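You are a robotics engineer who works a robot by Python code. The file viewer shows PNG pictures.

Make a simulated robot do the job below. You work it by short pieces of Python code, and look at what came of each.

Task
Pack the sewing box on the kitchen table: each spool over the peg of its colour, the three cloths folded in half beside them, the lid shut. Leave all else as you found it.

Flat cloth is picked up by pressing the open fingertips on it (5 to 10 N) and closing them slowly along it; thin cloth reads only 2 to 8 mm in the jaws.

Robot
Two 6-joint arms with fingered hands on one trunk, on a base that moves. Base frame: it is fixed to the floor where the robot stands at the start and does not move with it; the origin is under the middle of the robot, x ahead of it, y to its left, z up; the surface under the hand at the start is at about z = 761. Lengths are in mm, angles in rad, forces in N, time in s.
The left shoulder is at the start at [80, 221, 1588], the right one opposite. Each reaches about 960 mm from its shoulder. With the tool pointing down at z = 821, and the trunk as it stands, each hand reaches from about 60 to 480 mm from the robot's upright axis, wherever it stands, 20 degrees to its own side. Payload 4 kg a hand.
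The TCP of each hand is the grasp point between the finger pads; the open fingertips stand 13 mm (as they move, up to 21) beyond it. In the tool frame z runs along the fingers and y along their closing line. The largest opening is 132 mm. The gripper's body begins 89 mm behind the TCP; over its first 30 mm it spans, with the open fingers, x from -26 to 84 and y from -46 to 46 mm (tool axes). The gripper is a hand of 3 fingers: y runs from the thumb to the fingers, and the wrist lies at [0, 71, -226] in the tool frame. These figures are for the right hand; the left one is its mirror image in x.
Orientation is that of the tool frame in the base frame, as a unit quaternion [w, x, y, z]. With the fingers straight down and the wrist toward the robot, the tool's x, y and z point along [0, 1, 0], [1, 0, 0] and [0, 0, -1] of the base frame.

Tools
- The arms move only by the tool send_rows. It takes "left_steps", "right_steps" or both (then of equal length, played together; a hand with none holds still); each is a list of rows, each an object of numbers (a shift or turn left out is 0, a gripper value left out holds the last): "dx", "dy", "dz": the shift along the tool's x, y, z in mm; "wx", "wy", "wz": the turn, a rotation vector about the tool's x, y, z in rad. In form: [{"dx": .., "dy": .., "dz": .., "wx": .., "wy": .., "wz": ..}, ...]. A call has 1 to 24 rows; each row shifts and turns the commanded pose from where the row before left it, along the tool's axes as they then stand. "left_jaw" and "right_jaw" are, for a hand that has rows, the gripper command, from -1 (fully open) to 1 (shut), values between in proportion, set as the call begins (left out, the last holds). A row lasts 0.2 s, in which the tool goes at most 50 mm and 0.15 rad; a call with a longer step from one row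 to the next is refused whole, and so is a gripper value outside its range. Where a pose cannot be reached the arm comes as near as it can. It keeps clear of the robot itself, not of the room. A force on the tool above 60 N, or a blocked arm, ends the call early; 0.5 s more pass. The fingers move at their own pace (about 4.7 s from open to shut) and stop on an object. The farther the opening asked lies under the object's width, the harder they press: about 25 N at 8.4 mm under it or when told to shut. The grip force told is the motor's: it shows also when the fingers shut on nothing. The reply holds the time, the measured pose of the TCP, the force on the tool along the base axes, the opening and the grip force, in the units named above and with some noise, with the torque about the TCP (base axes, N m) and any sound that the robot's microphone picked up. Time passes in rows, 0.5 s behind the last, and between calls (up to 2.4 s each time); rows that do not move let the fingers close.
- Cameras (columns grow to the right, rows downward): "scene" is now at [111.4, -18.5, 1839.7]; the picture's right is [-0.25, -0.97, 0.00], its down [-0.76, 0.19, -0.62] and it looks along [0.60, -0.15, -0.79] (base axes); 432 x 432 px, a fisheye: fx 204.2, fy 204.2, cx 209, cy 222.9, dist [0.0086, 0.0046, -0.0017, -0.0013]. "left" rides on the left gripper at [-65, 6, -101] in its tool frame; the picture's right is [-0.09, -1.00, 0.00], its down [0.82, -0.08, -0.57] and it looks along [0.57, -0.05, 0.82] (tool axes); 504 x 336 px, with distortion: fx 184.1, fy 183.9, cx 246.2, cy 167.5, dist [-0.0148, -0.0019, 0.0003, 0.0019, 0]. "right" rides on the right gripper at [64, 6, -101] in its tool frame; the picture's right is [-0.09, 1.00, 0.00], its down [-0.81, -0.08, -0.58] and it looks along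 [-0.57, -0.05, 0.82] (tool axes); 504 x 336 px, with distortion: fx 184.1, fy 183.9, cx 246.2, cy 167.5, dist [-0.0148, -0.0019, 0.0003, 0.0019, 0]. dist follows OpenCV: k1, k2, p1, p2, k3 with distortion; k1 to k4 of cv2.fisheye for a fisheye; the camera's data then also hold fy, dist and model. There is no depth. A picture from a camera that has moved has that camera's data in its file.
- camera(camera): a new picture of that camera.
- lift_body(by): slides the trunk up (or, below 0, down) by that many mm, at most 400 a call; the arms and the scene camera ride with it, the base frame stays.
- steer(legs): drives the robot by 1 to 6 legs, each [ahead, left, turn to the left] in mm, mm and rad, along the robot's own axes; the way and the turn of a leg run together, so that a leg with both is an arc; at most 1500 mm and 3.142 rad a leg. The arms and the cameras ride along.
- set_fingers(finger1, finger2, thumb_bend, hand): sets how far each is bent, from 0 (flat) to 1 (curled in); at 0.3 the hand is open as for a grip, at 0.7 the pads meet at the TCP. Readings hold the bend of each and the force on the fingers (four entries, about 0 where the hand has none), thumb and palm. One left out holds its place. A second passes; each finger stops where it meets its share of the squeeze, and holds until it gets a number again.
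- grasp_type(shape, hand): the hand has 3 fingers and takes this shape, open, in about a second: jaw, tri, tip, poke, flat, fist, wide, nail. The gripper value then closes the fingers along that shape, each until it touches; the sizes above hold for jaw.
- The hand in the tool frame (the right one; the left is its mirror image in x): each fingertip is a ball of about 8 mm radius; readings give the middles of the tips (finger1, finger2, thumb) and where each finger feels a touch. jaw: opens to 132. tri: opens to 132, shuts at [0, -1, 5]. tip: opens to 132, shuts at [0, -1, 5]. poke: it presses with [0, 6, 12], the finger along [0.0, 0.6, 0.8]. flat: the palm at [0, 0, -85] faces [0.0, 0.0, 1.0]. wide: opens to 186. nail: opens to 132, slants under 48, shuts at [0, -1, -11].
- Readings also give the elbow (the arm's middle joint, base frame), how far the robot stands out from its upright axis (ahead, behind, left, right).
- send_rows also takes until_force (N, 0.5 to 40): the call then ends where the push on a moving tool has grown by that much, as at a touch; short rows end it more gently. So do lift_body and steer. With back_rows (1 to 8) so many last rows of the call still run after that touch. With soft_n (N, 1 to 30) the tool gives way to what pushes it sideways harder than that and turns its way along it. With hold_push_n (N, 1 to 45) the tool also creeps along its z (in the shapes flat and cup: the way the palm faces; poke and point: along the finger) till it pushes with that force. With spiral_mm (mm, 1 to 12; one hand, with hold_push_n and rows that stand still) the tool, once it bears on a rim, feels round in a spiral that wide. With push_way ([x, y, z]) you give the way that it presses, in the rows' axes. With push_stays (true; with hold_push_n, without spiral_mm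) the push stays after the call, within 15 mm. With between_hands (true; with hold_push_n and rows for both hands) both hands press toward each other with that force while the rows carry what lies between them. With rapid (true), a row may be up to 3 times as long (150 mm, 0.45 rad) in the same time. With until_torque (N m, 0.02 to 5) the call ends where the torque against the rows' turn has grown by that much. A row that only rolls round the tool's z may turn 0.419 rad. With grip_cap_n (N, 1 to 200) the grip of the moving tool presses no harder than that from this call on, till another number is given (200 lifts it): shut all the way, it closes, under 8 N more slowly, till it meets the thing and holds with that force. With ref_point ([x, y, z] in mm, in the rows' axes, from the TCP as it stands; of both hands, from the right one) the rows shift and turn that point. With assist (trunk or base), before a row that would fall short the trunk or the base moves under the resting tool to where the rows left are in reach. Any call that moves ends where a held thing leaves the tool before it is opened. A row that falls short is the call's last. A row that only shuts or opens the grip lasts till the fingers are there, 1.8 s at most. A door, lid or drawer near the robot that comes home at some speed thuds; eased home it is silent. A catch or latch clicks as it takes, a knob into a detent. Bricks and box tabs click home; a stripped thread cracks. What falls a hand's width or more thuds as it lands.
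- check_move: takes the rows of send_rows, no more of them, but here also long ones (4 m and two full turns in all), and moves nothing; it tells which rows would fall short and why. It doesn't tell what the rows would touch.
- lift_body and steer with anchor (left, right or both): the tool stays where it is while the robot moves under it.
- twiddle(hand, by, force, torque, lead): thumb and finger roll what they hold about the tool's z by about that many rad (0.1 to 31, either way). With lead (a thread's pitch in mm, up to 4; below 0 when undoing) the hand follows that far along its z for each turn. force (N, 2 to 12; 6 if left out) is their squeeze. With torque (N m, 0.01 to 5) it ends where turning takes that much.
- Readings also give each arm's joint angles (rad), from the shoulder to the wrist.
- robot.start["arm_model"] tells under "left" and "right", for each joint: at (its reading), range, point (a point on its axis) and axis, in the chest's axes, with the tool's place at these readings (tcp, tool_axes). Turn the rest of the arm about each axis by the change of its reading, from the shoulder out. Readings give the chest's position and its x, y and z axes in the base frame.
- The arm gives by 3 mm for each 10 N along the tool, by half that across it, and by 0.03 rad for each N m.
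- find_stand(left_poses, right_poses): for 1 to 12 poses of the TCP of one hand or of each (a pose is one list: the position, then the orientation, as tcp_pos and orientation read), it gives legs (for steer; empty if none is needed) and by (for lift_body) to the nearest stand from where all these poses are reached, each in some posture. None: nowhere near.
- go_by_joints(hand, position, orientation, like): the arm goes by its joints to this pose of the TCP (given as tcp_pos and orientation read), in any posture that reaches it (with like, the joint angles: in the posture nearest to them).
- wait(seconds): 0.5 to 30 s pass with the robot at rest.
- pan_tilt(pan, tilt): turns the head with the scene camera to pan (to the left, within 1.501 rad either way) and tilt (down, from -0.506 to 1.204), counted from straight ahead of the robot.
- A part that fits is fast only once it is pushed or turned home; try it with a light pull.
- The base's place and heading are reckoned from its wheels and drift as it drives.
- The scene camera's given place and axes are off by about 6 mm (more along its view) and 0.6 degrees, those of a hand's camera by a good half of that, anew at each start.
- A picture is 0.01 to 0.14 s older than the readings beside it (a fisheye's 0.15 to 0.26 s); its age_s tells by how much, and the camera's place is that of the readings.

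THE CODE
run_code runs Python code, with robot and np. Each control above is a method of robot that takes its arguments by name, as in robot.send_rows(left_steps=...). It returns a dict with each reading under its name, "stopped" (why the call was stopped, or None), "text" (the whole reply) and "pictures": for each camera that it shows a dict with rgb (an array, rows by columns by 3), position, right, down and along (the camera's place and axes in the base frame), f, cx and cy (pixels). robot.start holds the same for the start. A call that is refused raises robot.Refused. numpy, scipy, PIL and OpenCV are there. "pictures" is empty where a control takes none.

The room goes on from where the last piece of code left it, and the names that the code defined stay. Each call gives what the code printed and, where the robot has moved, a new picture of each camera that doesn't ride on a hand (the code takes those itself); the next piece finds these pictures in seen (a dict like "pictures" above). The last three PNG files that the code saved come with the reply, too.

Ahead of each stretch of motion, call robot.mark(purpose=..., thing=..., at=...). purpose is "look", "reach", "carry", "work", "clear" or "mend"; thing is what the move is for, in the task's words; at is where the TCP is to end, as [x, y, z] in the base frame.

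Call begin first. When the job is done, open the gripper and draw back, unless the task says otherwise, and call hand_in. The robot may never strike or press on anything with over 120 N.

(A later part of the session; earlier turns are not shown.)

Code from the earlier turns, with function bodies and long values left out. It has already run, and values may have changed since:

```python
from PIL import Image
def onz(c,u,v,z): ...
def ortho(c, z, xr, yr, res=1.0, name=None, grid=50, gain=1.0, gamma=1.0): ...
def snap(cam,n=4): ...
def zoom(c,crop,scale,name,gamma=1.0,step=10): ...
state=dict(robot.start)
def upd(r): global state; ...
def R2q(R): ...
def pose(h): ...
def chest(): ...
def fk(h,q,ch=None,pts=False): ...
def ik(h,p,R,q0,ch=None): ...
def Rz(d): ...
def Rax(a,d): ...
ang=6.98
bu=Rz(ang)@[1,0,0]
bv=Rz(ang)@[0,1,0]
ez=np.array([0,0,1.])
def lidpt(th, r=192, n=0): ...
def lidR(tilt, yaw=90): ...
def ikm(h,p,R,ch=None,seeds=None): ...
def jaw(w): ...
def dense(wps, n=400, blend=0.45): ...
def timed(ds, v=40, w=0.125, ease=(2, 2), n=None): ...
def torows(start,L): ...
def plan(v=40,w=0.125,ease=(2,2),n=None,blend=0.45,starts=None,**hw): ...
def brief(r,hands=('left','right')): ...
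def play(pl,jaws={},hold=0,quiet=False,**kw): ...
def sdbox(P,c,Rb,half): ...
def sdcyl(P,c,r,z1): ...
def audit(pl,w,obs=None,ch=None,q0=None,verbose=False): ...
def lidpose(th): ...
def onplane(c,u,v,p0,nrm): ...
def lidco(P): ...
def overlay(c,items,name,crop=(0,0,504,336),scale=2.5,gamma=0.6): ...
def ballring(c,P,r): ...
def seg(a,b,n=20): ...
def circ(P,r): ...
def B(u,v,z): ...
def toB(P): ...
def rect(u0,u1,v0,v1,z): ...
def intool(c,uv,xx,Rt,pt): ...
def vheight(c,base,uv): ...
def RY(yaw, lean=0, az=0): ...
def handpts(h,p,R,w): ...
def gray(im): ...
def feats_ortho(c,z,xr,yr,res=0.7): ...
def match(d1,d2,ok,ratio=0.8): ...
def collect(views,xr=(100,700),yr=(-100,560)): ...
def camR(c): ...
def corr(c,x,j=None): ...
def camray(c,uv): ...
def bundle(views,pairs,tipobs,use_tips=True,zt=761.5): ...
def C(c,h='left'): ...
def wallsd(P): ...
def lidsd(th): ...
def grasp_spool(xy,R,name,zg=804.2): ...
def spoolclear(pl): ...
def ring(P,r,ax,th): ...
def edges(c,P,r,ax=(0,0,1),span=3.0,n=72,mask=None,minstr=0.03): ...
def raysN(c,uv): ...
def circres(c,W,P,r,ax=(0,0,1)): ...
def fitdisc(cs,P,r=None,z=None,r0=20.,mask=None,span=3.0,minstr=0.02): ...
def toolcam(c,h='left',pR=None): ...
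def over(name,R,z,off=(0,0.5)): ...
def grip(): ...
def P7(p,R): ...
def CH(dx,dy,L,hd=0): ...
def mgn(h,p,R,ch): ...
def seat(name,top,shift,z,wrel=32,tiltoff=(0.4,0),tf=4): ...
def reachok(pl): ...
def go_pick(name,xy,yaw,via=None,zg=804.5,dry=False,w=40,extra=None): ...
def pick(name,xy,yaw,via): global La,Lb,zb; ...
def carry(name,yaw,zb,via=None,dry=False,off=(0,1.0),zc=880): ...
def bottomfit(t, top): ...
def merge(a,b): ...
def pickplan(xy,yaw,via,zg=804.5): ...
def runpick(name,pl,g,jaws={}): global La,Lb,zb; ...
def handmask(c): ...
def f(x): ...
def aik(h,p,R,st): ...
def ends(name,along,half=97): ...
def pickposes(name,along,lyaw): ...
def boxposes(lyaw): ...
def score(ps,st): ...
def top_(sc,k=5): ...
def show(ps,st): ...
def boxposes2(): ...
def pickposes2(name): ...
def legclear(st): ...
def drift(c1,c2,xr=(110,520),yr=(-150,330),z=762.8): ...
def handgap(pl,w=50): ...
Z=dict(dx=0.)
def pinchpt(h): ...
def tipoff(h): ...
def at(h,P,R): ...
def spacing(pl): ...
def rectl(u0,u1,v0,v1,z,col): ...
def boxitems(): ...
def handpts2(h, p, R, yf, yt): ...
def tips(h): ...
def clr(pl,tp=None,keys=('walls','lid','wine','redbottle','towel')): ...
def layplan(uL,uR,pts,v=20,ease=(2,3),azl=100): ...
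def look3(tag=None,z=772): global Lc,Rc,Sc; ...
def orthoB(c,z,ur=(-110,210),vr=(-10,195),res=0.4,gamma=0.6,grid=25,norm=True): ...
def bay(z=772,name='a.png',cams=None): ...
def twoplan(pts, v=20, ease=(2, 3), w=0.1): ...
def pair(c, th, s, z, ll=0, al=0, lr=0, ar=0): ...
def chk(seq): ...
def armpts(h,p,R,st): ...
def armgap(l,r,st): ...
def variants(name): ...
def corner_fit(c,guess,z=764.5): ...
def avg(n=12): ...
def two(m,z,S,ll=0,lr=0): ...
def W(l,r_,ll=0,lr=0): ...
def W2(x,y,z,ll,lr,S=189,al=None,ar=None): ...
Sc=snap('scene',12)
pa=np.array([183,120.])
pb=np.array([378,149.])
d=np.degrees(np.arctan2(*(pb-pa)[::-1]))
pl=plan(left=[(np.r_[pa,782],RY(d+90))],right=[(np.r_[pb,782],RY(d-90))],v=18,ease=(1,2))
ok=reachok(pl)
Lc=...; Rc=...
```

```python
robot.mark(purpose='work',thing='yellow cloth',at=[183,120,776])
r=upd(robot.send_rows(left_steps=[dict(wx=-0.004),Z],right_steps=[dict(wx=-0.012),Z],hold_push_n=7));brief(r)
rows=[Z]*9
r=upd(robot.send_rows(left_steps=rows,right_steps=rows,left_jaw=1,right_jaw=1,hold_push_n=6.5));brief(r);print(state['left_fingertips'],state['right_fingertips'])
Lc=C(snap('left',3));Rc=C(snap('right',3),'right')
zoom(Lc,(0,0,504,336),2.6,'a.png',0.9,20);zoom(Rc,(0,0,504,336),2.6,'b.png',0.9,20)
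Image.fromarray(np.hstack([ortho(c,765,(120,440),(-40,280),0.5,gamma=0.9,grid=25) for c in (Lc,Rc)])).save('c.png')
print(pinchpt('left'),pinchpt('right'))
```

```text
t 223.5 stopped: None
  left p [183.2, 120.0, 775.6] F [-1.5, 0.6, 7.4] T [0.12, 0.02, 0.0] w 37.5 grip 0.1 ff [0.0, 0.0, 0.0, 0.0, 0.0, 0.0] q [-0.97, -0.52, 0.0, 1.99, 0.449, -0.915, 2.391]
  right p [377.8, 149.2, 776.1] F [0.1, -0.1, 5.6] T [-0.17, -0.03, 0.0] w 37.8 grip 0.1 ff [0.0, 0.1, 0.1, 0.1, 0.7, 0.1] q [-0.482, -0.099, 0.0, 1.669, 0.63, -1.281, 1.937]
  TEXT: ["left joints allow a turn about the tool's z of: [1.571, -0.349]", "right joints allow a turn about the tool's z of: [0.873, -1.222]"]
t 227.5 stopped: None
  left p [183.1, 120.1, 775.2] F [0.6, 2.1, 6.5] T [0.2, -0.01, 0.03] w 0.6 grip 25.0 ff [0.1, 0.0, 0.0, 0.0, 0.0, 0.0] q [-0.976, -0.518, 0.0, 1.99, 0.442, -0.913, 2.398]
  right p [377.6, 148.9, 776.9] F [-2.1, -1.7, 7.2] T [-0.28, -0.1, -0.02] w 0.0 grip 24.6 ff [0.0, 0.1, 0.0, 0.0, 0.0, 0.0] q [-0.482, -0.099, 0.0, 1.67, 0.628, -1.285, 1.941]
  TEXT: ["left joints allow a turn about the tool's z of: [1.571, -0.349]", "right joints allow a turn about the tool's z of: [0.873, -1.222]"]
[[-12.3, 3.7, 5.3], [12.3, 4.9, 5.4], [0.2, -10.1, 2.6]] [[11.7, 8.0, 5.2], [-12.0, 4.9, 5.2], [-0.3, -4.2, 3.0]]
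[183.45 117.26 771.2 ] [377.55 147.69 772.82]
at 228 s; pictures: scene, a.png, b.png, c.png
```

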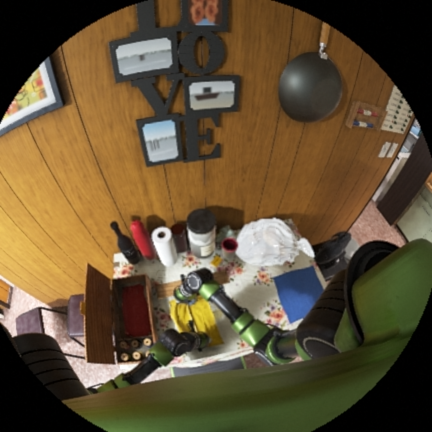

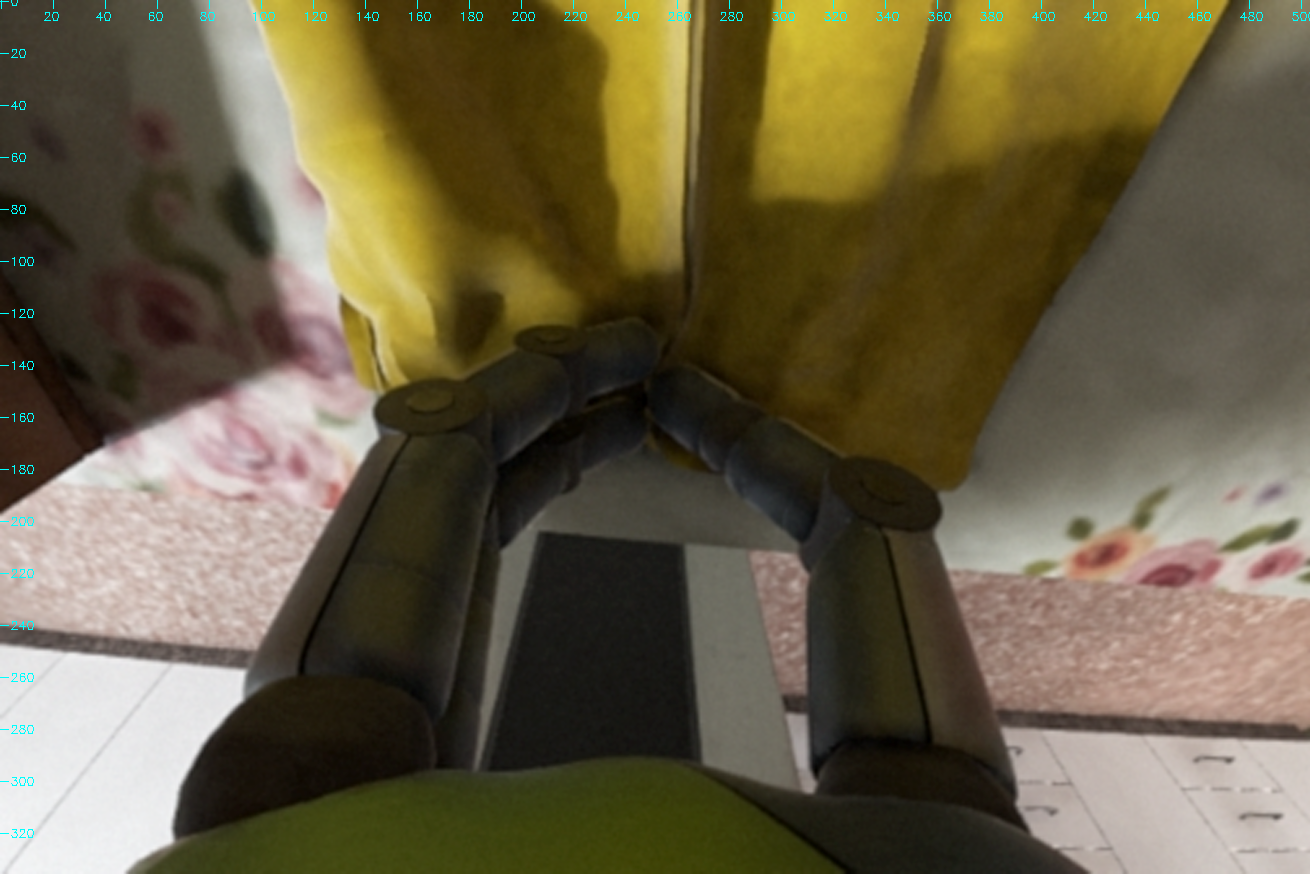

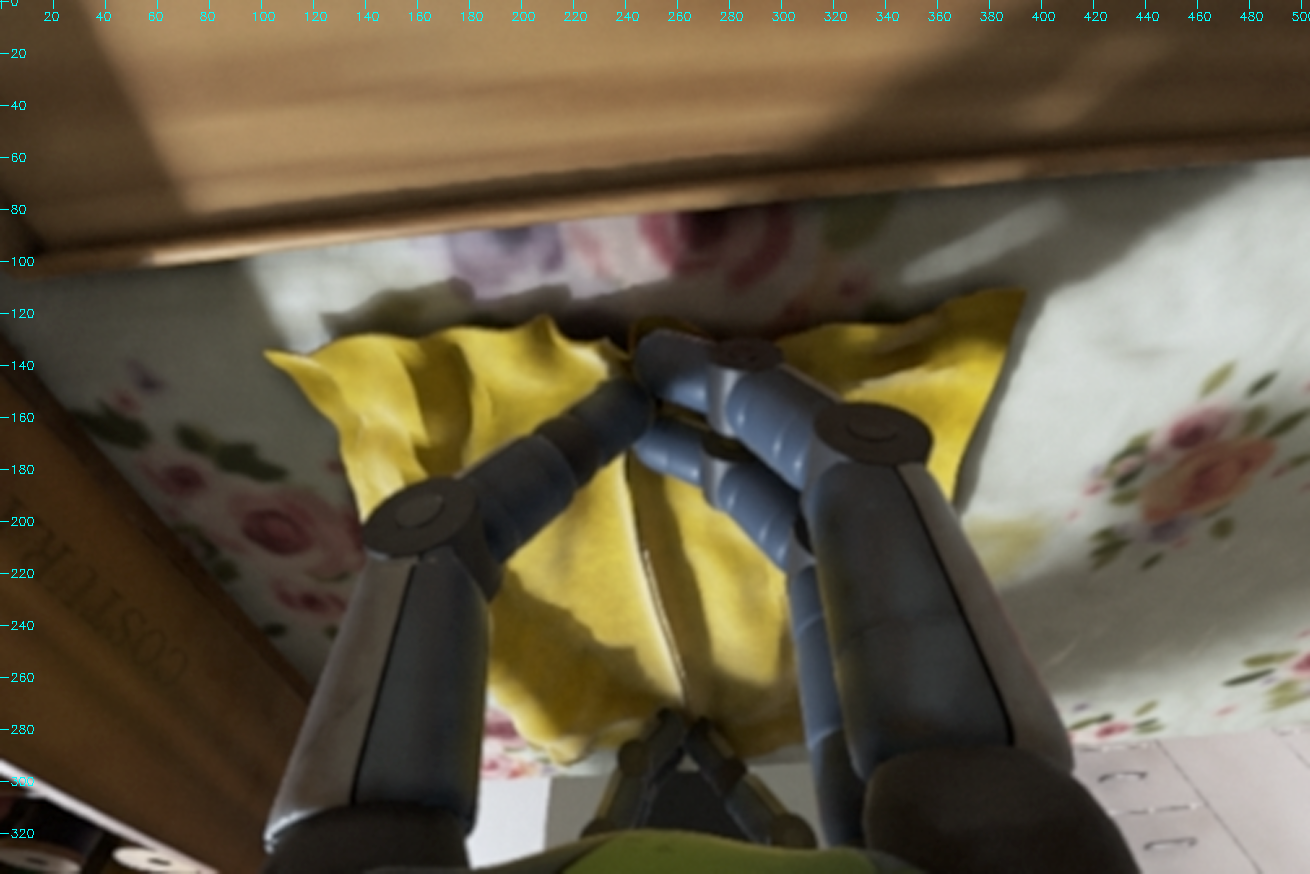

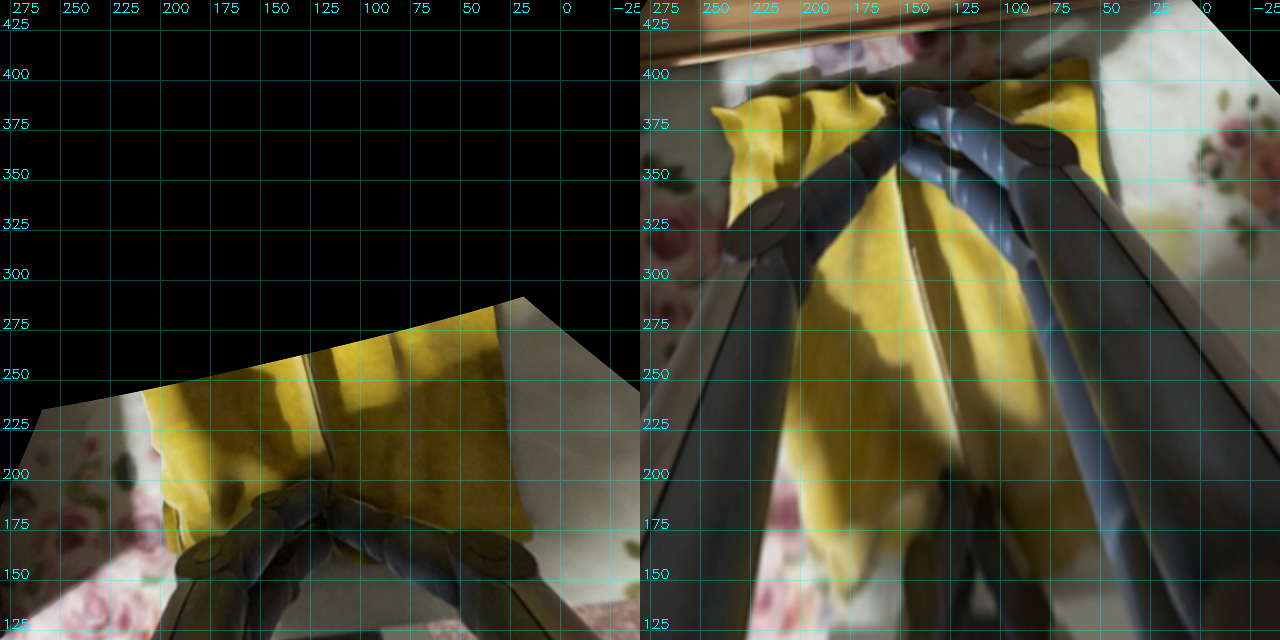

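```python
OFF={h:tipoff(h) for h in ('left','right')}
PL,PR=pinchpt('left'),pinchpt('right');e=(PR-PL);e[2]=0;s0=np.linalg.norm(e);e/=s0;print(s0)
RL0,RR0=pose('left')[1],pose('right')[1];m=(PL+PR)/2
w2=two(m,850,s0-9);w3=two(m+bv*8+bu*10,905,s0-10)
pl=plan(left=[at('left',PL+e*3+ez*5,RL0),at('left',PL+e*4+ez*20,RL0),w2[0],w3[0]],
        right=[at('right',PR-e*3+ez*5,RR0),at('right',PR-e*4+ez*20,RR0),w2[1],w3[1]],v=13,ease=(5,2))
print(len(pl[1]['left']),reachok(pl),spacing(pl))
robot.mark(purpose='carry',thing='yellow cloth',at=[float(x) for x in B(-50,130,792)])
r=play(pl);print(state['left_fingertips'],state['right_fingertips'])
Lc=C(snap('left',3));Rc=C(snap('right',3),'right');Sc=snap('scene',8)
zoom(Lc,(0,0,504,336),2.6,'a.png',0.9,20);zoom(Rc,(0,0,504,336),2.6,'b.png',0.9,20);zoom(Sc,(155,270,240,360),10,'c.png',1.0,10)
```

```text
196.4691665616852
14 True [194, 191, 190, 189, 188, 188, 188, 188, 187, 187, 187, 187, 187, 186]
t 230.8 stopped: None
  left p [197.3, 133.3, 907.2] F [0.2, -0.5, -0.7] T [0.06, 0.03, -0.01] w 0.0 grip 24.8 ff [0.0, 0.1, 0.0, 0.0, 0.1, 0.0] q [-0.853, -0.527, 0.0, 2.377, 0.452, -1.314, 2.428]
  right p [382.0, 154.0, 906.2] F [0.1, 0.1, -0.7] T [-0.02, 0.03, -0.01] w 0.0 grip 25.1 ff [0.0, 0.0, 0.0, 0.0, 0.1, 0.0] q [-0.48, -0.059, 0.0, 2.009, 0.606, -1.583, 2.175]
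  TEXT: ["left joints allow a turn about the tool's z of: [0.873, -0.349]", "right joints allow a turn about the tool's z of: [0.698, -0.698]"]
  err left [ 0.74  0.12 -1.77] [ 0.01 -0.11  0.13]
  err right [ 0.14 -0.08 -2.9 ] [-0.25  0.33  0.24]
[[-12.3, 3.7, 5.3], [11.9, 3.5, 4.0], [-0.1, -8.9, 3.1]] [[12.5, 7.2, 4.8], [-12.0, 4.9, 5.2], [-0.3, -4.2, 3.0]]
at 231 s; pictures: scene, a.png, b.png, c.png
```

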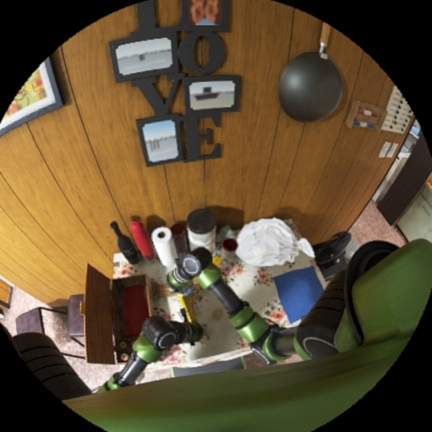

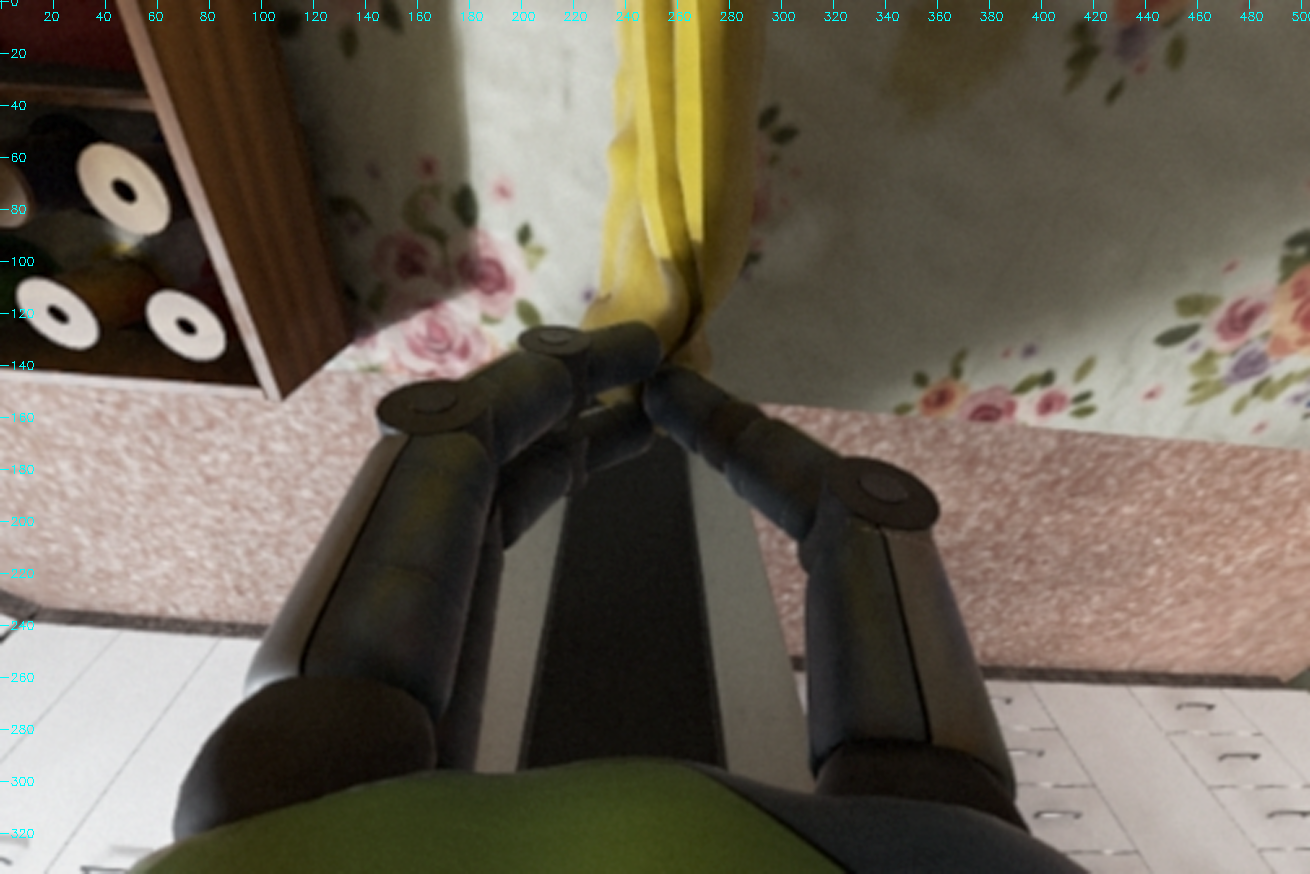

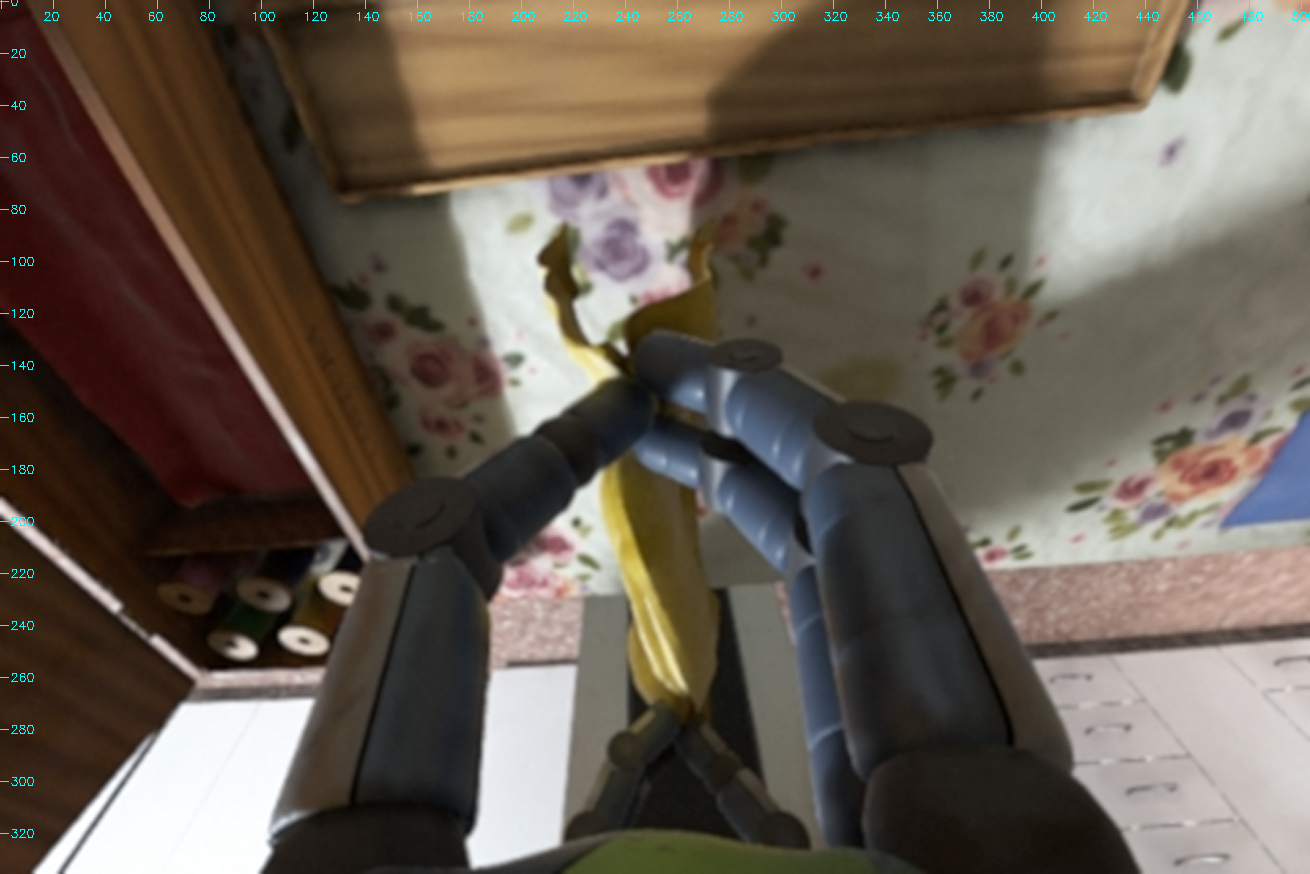

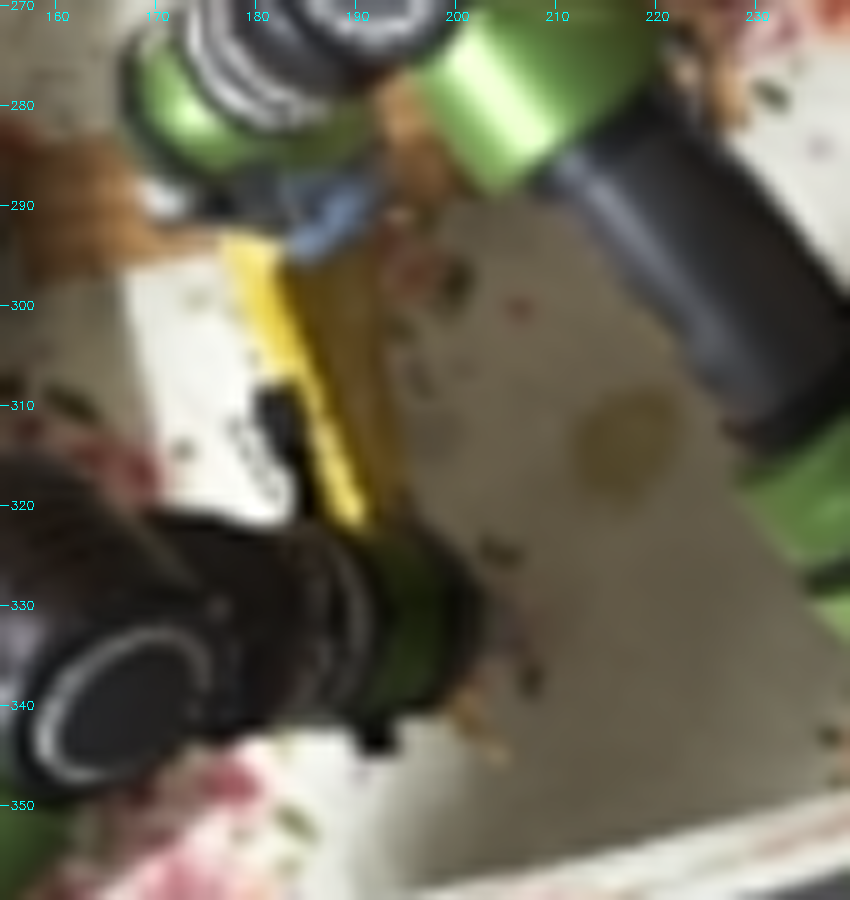

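```python
OFF={h:tipoff(h) for h in ('left','right')}
print(toB(pinchpt('left')),toB(pinchpt('right')))
pl=layplan(-49,138,[(-85,906,3,1,0),(-35,897,6,3,0),(28,879,12,8,0),(69,837,15,12,0),(100,801,17,16,2),(127,793,18,18,3)],v=22)
ok=reachok(pl);print(len(pl[1]['left']),ok,spacing(pl));clr(pl)
print('open:');clr((pl[0],{h:pl[1][h][-1:] for h in pl[1]}),(21,-21))
```

```text
[-143.79 -157.34  903.33] [  41.85 -157.53  902.2 ]
20 True [186, 186, 186, 186, 187, 187, 187, 187, 187, 187, 187, 187, 187, 187, 187, 188, 189, 189, 190, 190]
left clear [153, 146, 137, 128, 119, 107, 94, 79, 66, 55, 48, 41, 37, 35, 32, 24, 18, 18, 18, 18]
right clear [128, 116, 98, 80, 64, 51, 42, 43, 50, 56, 47, 40, 37, 34, 31, 30, 29, 27, 26, 21]
open:
left clear [8]
right clear [11]
at 231 s; pictures: scene
```

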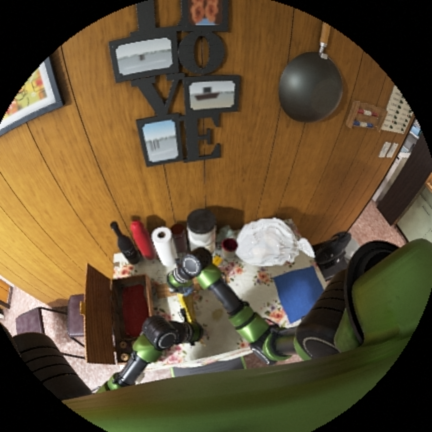

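```python
r=play(pl)
look3();print(toB(pinchpt('left')),toB(pinchpt('right')))
```

```text
t 236.6 stopped: None
  left p [257.4, 425.1, 796.8] F [-0.1, 0.1, 0.8] T [-0.01, -0.13, -0.03] w 0.0 grip 24.9 ff [0.0, 0.0, 0.0, 0.1, 0.1, 0.0] q [0.305, -0.379, 0.0, 1.997, 0.365, -1.775, 1.325]
  right p [445.6, 448.1, 799.0] F [-0.6, 0.2, -0.1] T [-0.05, -0.08, -0.05] w 0.0 grip 24.8 ff [0.0, 0.1, 0.1, 0.1, 0.0, 0.0] q [-0.75, 0.565, 0.0, 0.73, 1.059, -0.787, 1.724]
  TEXT: ["left joints allow a turn about the tool's z of: [0.349, 0.0]", "right joints allow a turn about the tool's z of: [0.698, -0.524]"]
  err left [ 1.51 -0.53 -0.69] [-0.25  0.06 -0.11]
  err right [1.14 1.1  1.91] [ 0.25 -0.4   0.04]
[-48.93 126.28 792.31] [140.77 127.97 794.91]
at 237 s; pictures: scene, a.png, b.png, c.png
```

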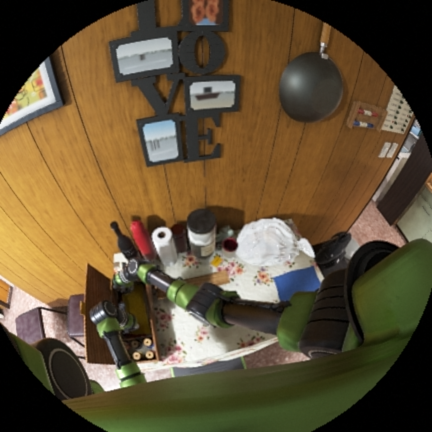

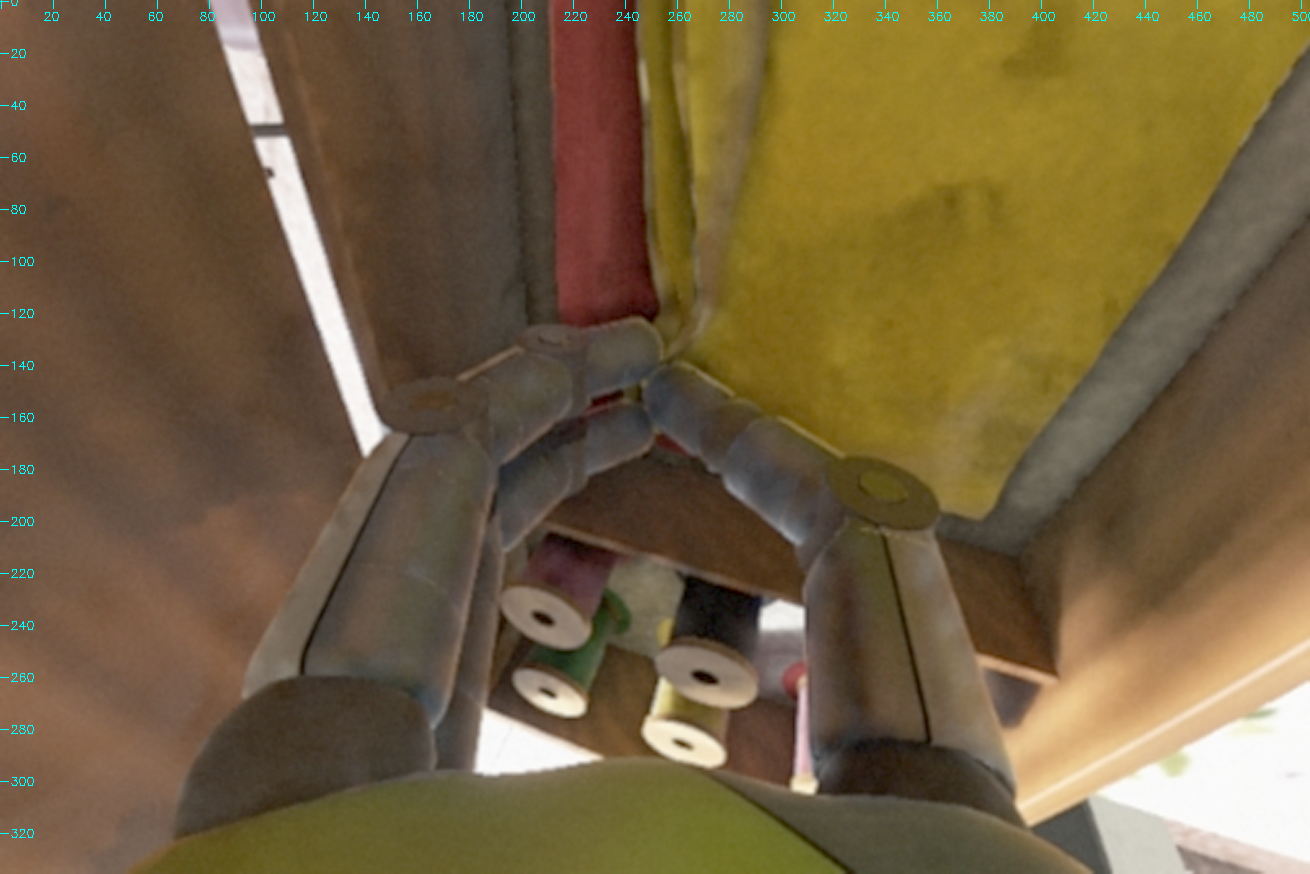

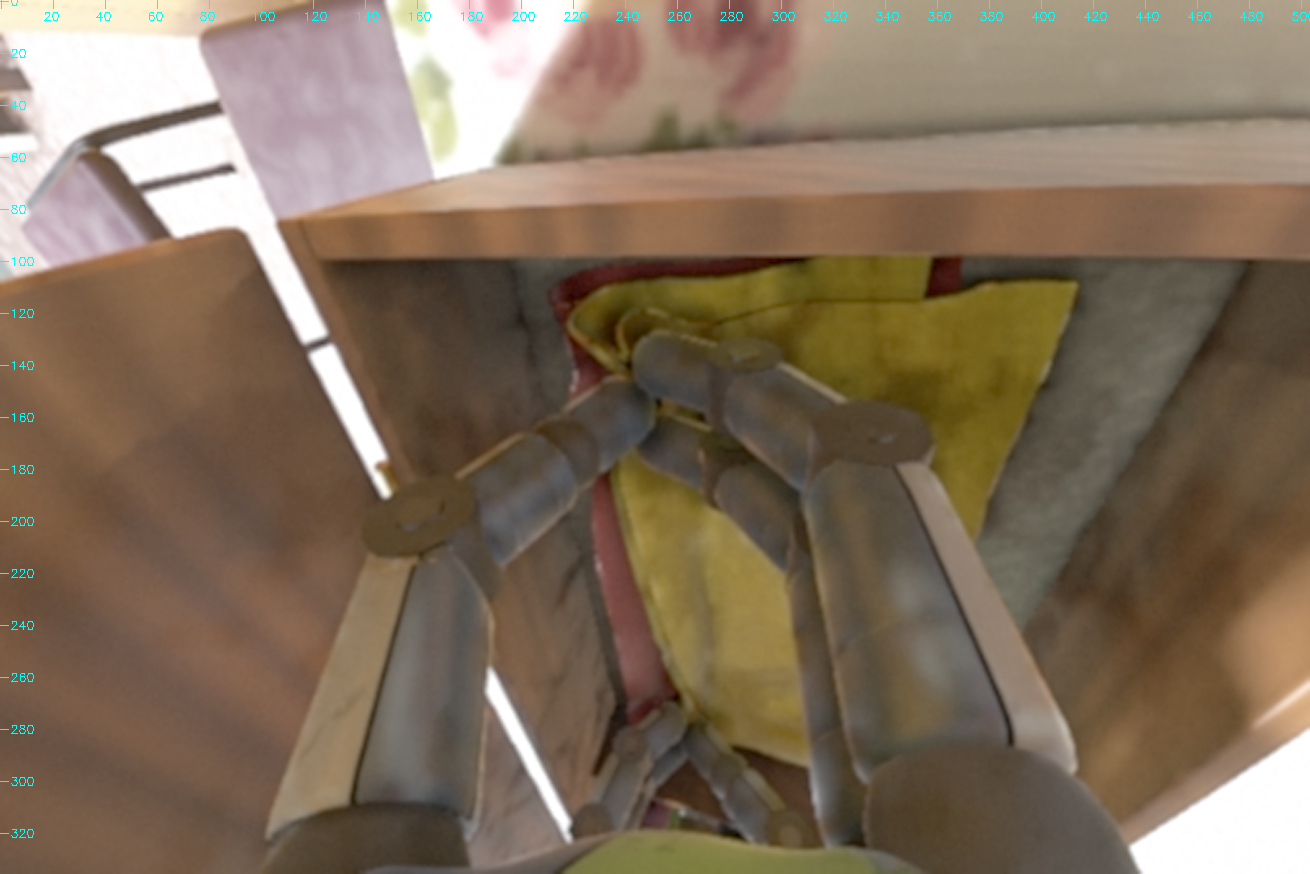

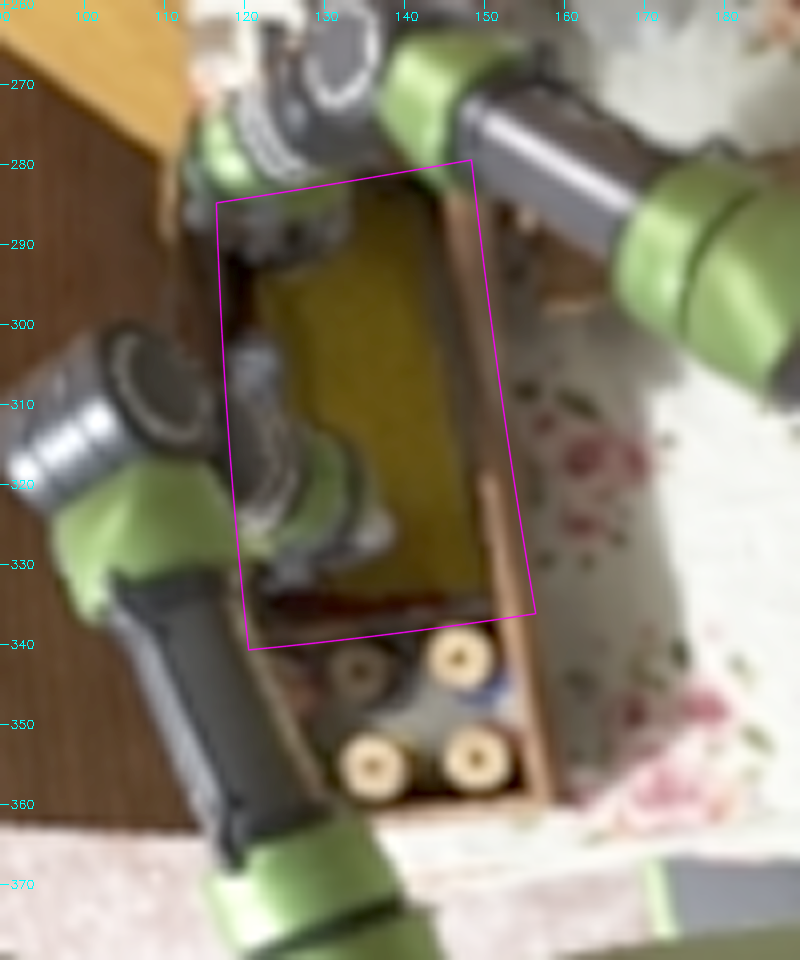

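```python
Lc=C(snap('left',8));Rc=C(snap('right',8),'right')
zoom(Rc,(200,85,440,200),5.5,'a.png',0.6,10);zoom(Lc,(230,0,504,220),4.5,'b.png',0.7,20)
for z in (772,778):
    print(z,[toB(onz(Rc,*uv,z)).round() for uv in ((414,108),(356,113),(356,98),(369,98))],[toB(onz(Lc,*uv,z)).round() for uv in ((379,199),(500,22))])
bay(775,'c.png')
```

```text
772 [array([168.,  38., 772.]), array([165.,  66., 772.]), array([173.,  68., 772.]), array([173.,  61., 772.])] [array([-77.,  27., 772.]), array([ 31.,  29., 772.])]
778 [array([170.,  41., 778.]), array([167.,  67., 778.]), array([175.,  69., 778.]), array([175.,  63., 778.])] [array([-72.,  31., 778.]), array([ 30.,  33., 778.])]
at 237 s; pictures: a.png, b.png, c.png
```

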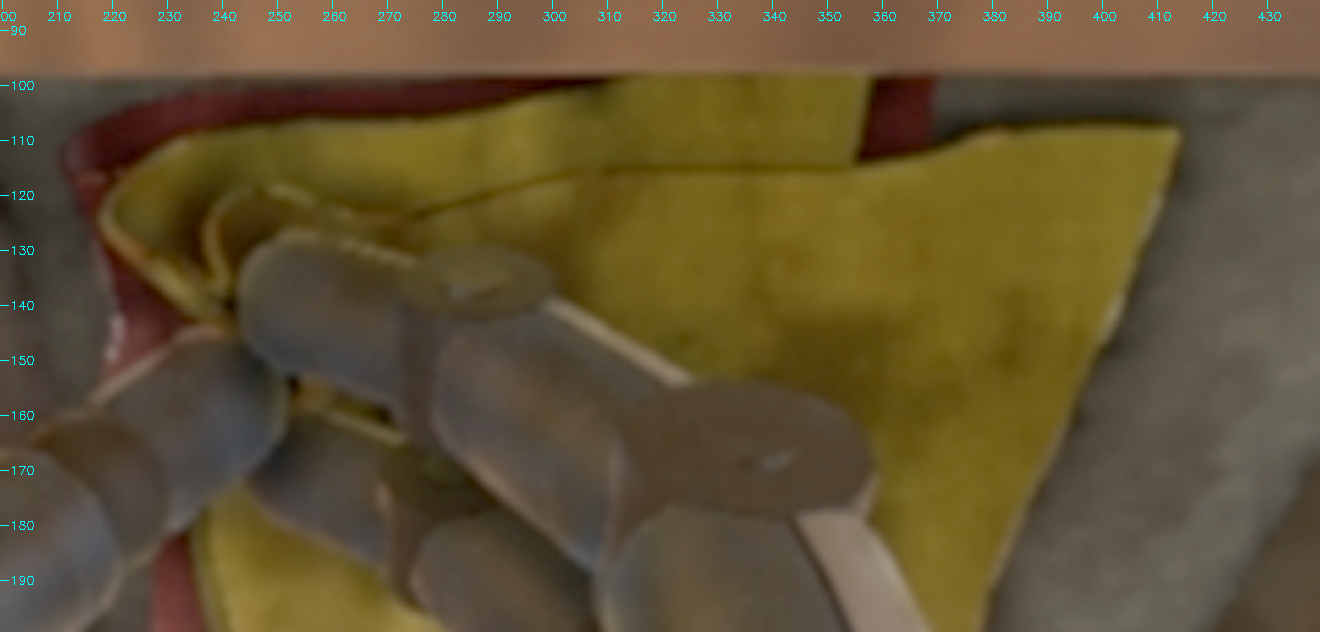

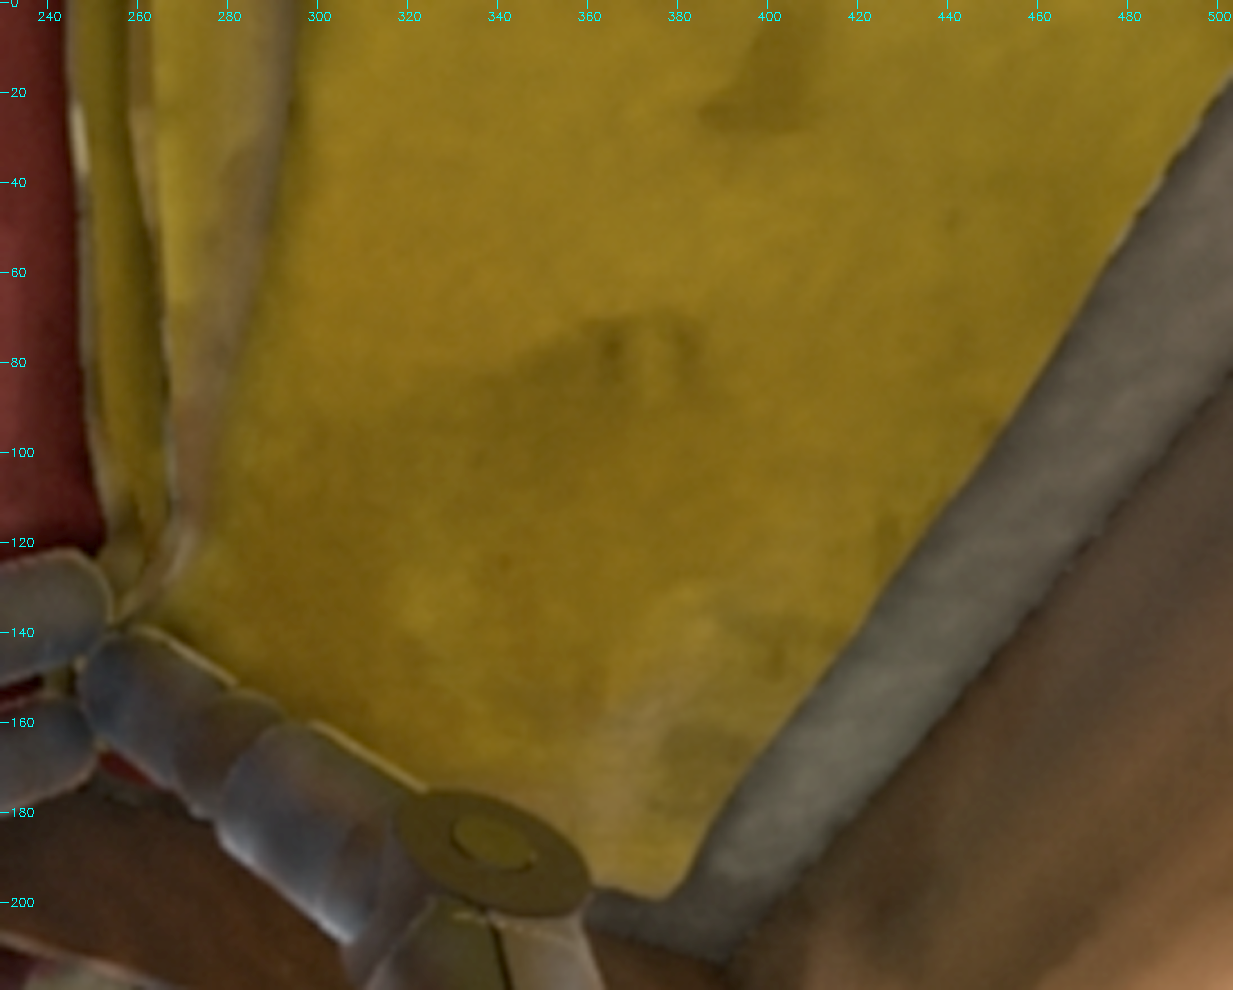

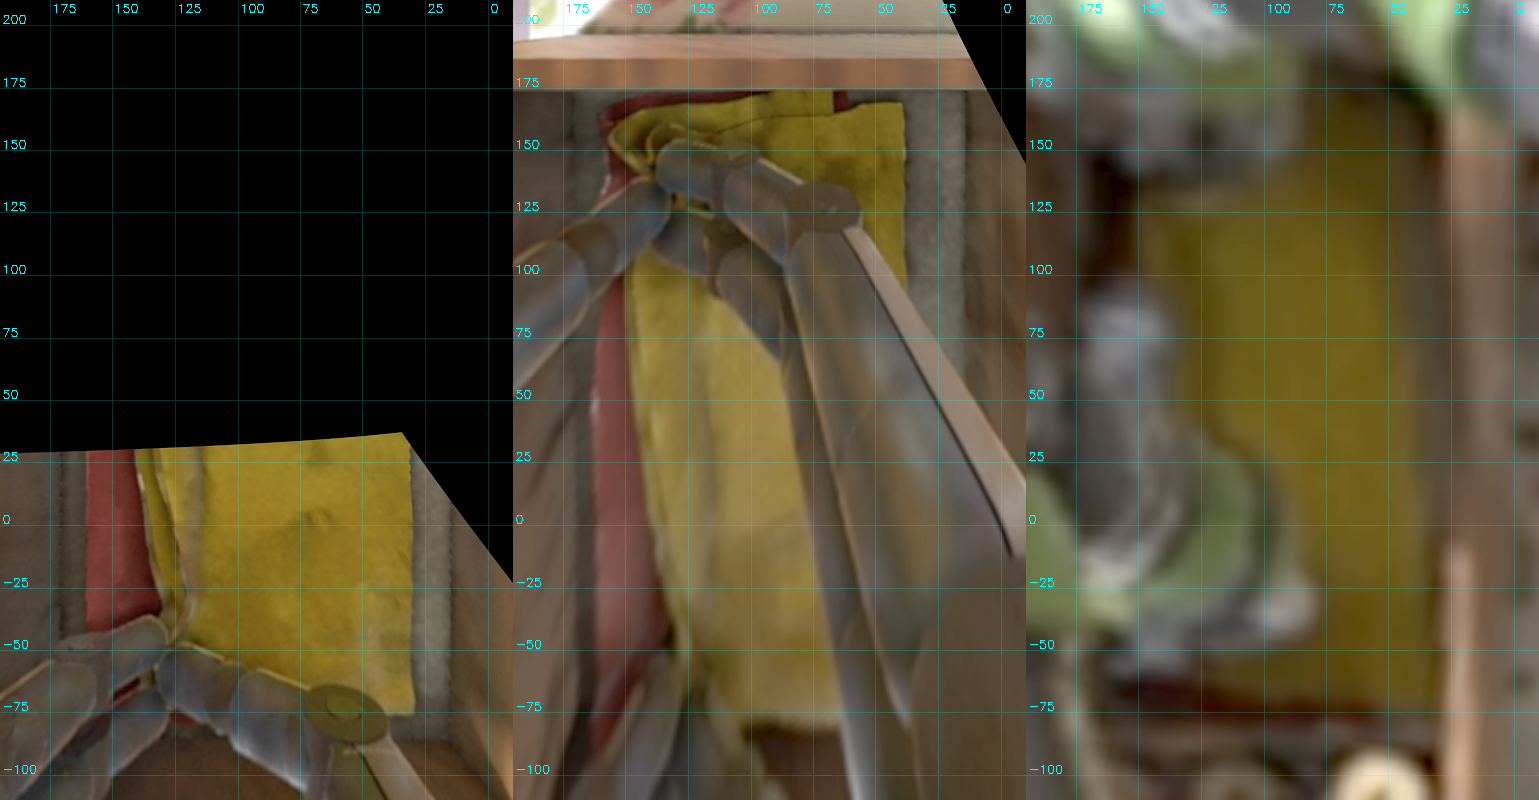

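```python
OFF={h:tipoff(h) for h in ('left','right')}
wl=[at('left',B(-50,135,790),RY(ang+90,19,ang+100))];wr=[at('right',B(140.5,137,790),RY(ang-90,19,ang+90))]
pl=plan(left=wl,right=wr,v=5,ease=(1,1))
ok=reachok(pl);print(ok,spacing(pl));clr(pl)
if ok:
    robot.mark(purpose='work',thing='yellow cloth',at=[float(x) for x in wl[0][0]])
    r=play(pl)
    Lc=C(snap('left',8));Rc=C(snap('right',8),'right');Sc=snap('scene',6)
    zoom(Rc,(0,0,504,336),2.6,'a.png',0.6,20);zoom(Lc,(0,0,504,336),2.6,'b.png',0.7,20);bay(775,'c.png')
    print(toB(pinchpt('left')),toB(pinchpt('right')))
```

```text
True [190, 190, 190, 191]
left clear [19, 16, 13, 12]
right clear [19, 16, 13, 11]
t 237.9 stopped: None
  left p [255.2, 433.5, 795.2] F [-0.5, -0.1, 0.8] T [0.02, -0.22, -0.05] w 0.0 grip 25.2 ff [0.1, 0.0, 0.0, 0.0, 0.0, 0.0] q [0.318, -0.377, 0.0, 1.99, 0.339, -1.772, 1.309]
  right p [444.4, 456.7, 794.0] F [-0.1, 0.7, 0.2] T [-0.14, 0.01, 0.0] w 0.0 grip 25.1 ff [0.0, 0.1, 0.1, 0.0, 0.1, 0.0] q [-0.757, 0.613, 0.0, 0.628, 1.121, -0.759, 1.655]
  TEXT: ["left joints allow a turn about the tool's z of: [0.349, 0.0]", "right joints allow a turn about the tool's z of: [0.524, -0.349]"]
  err left [-0.24 -0.05  0.69] [ 0.05  0.1  -0.22]
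  err right [ 0.15 -0.27 -0.08] [-0.31 -0.16  0.09]
[-50.11 134.98 790.68] [140.6  136.69 789.91]
at 238 s; pictures: scene, a.png, b.png, c.png
```

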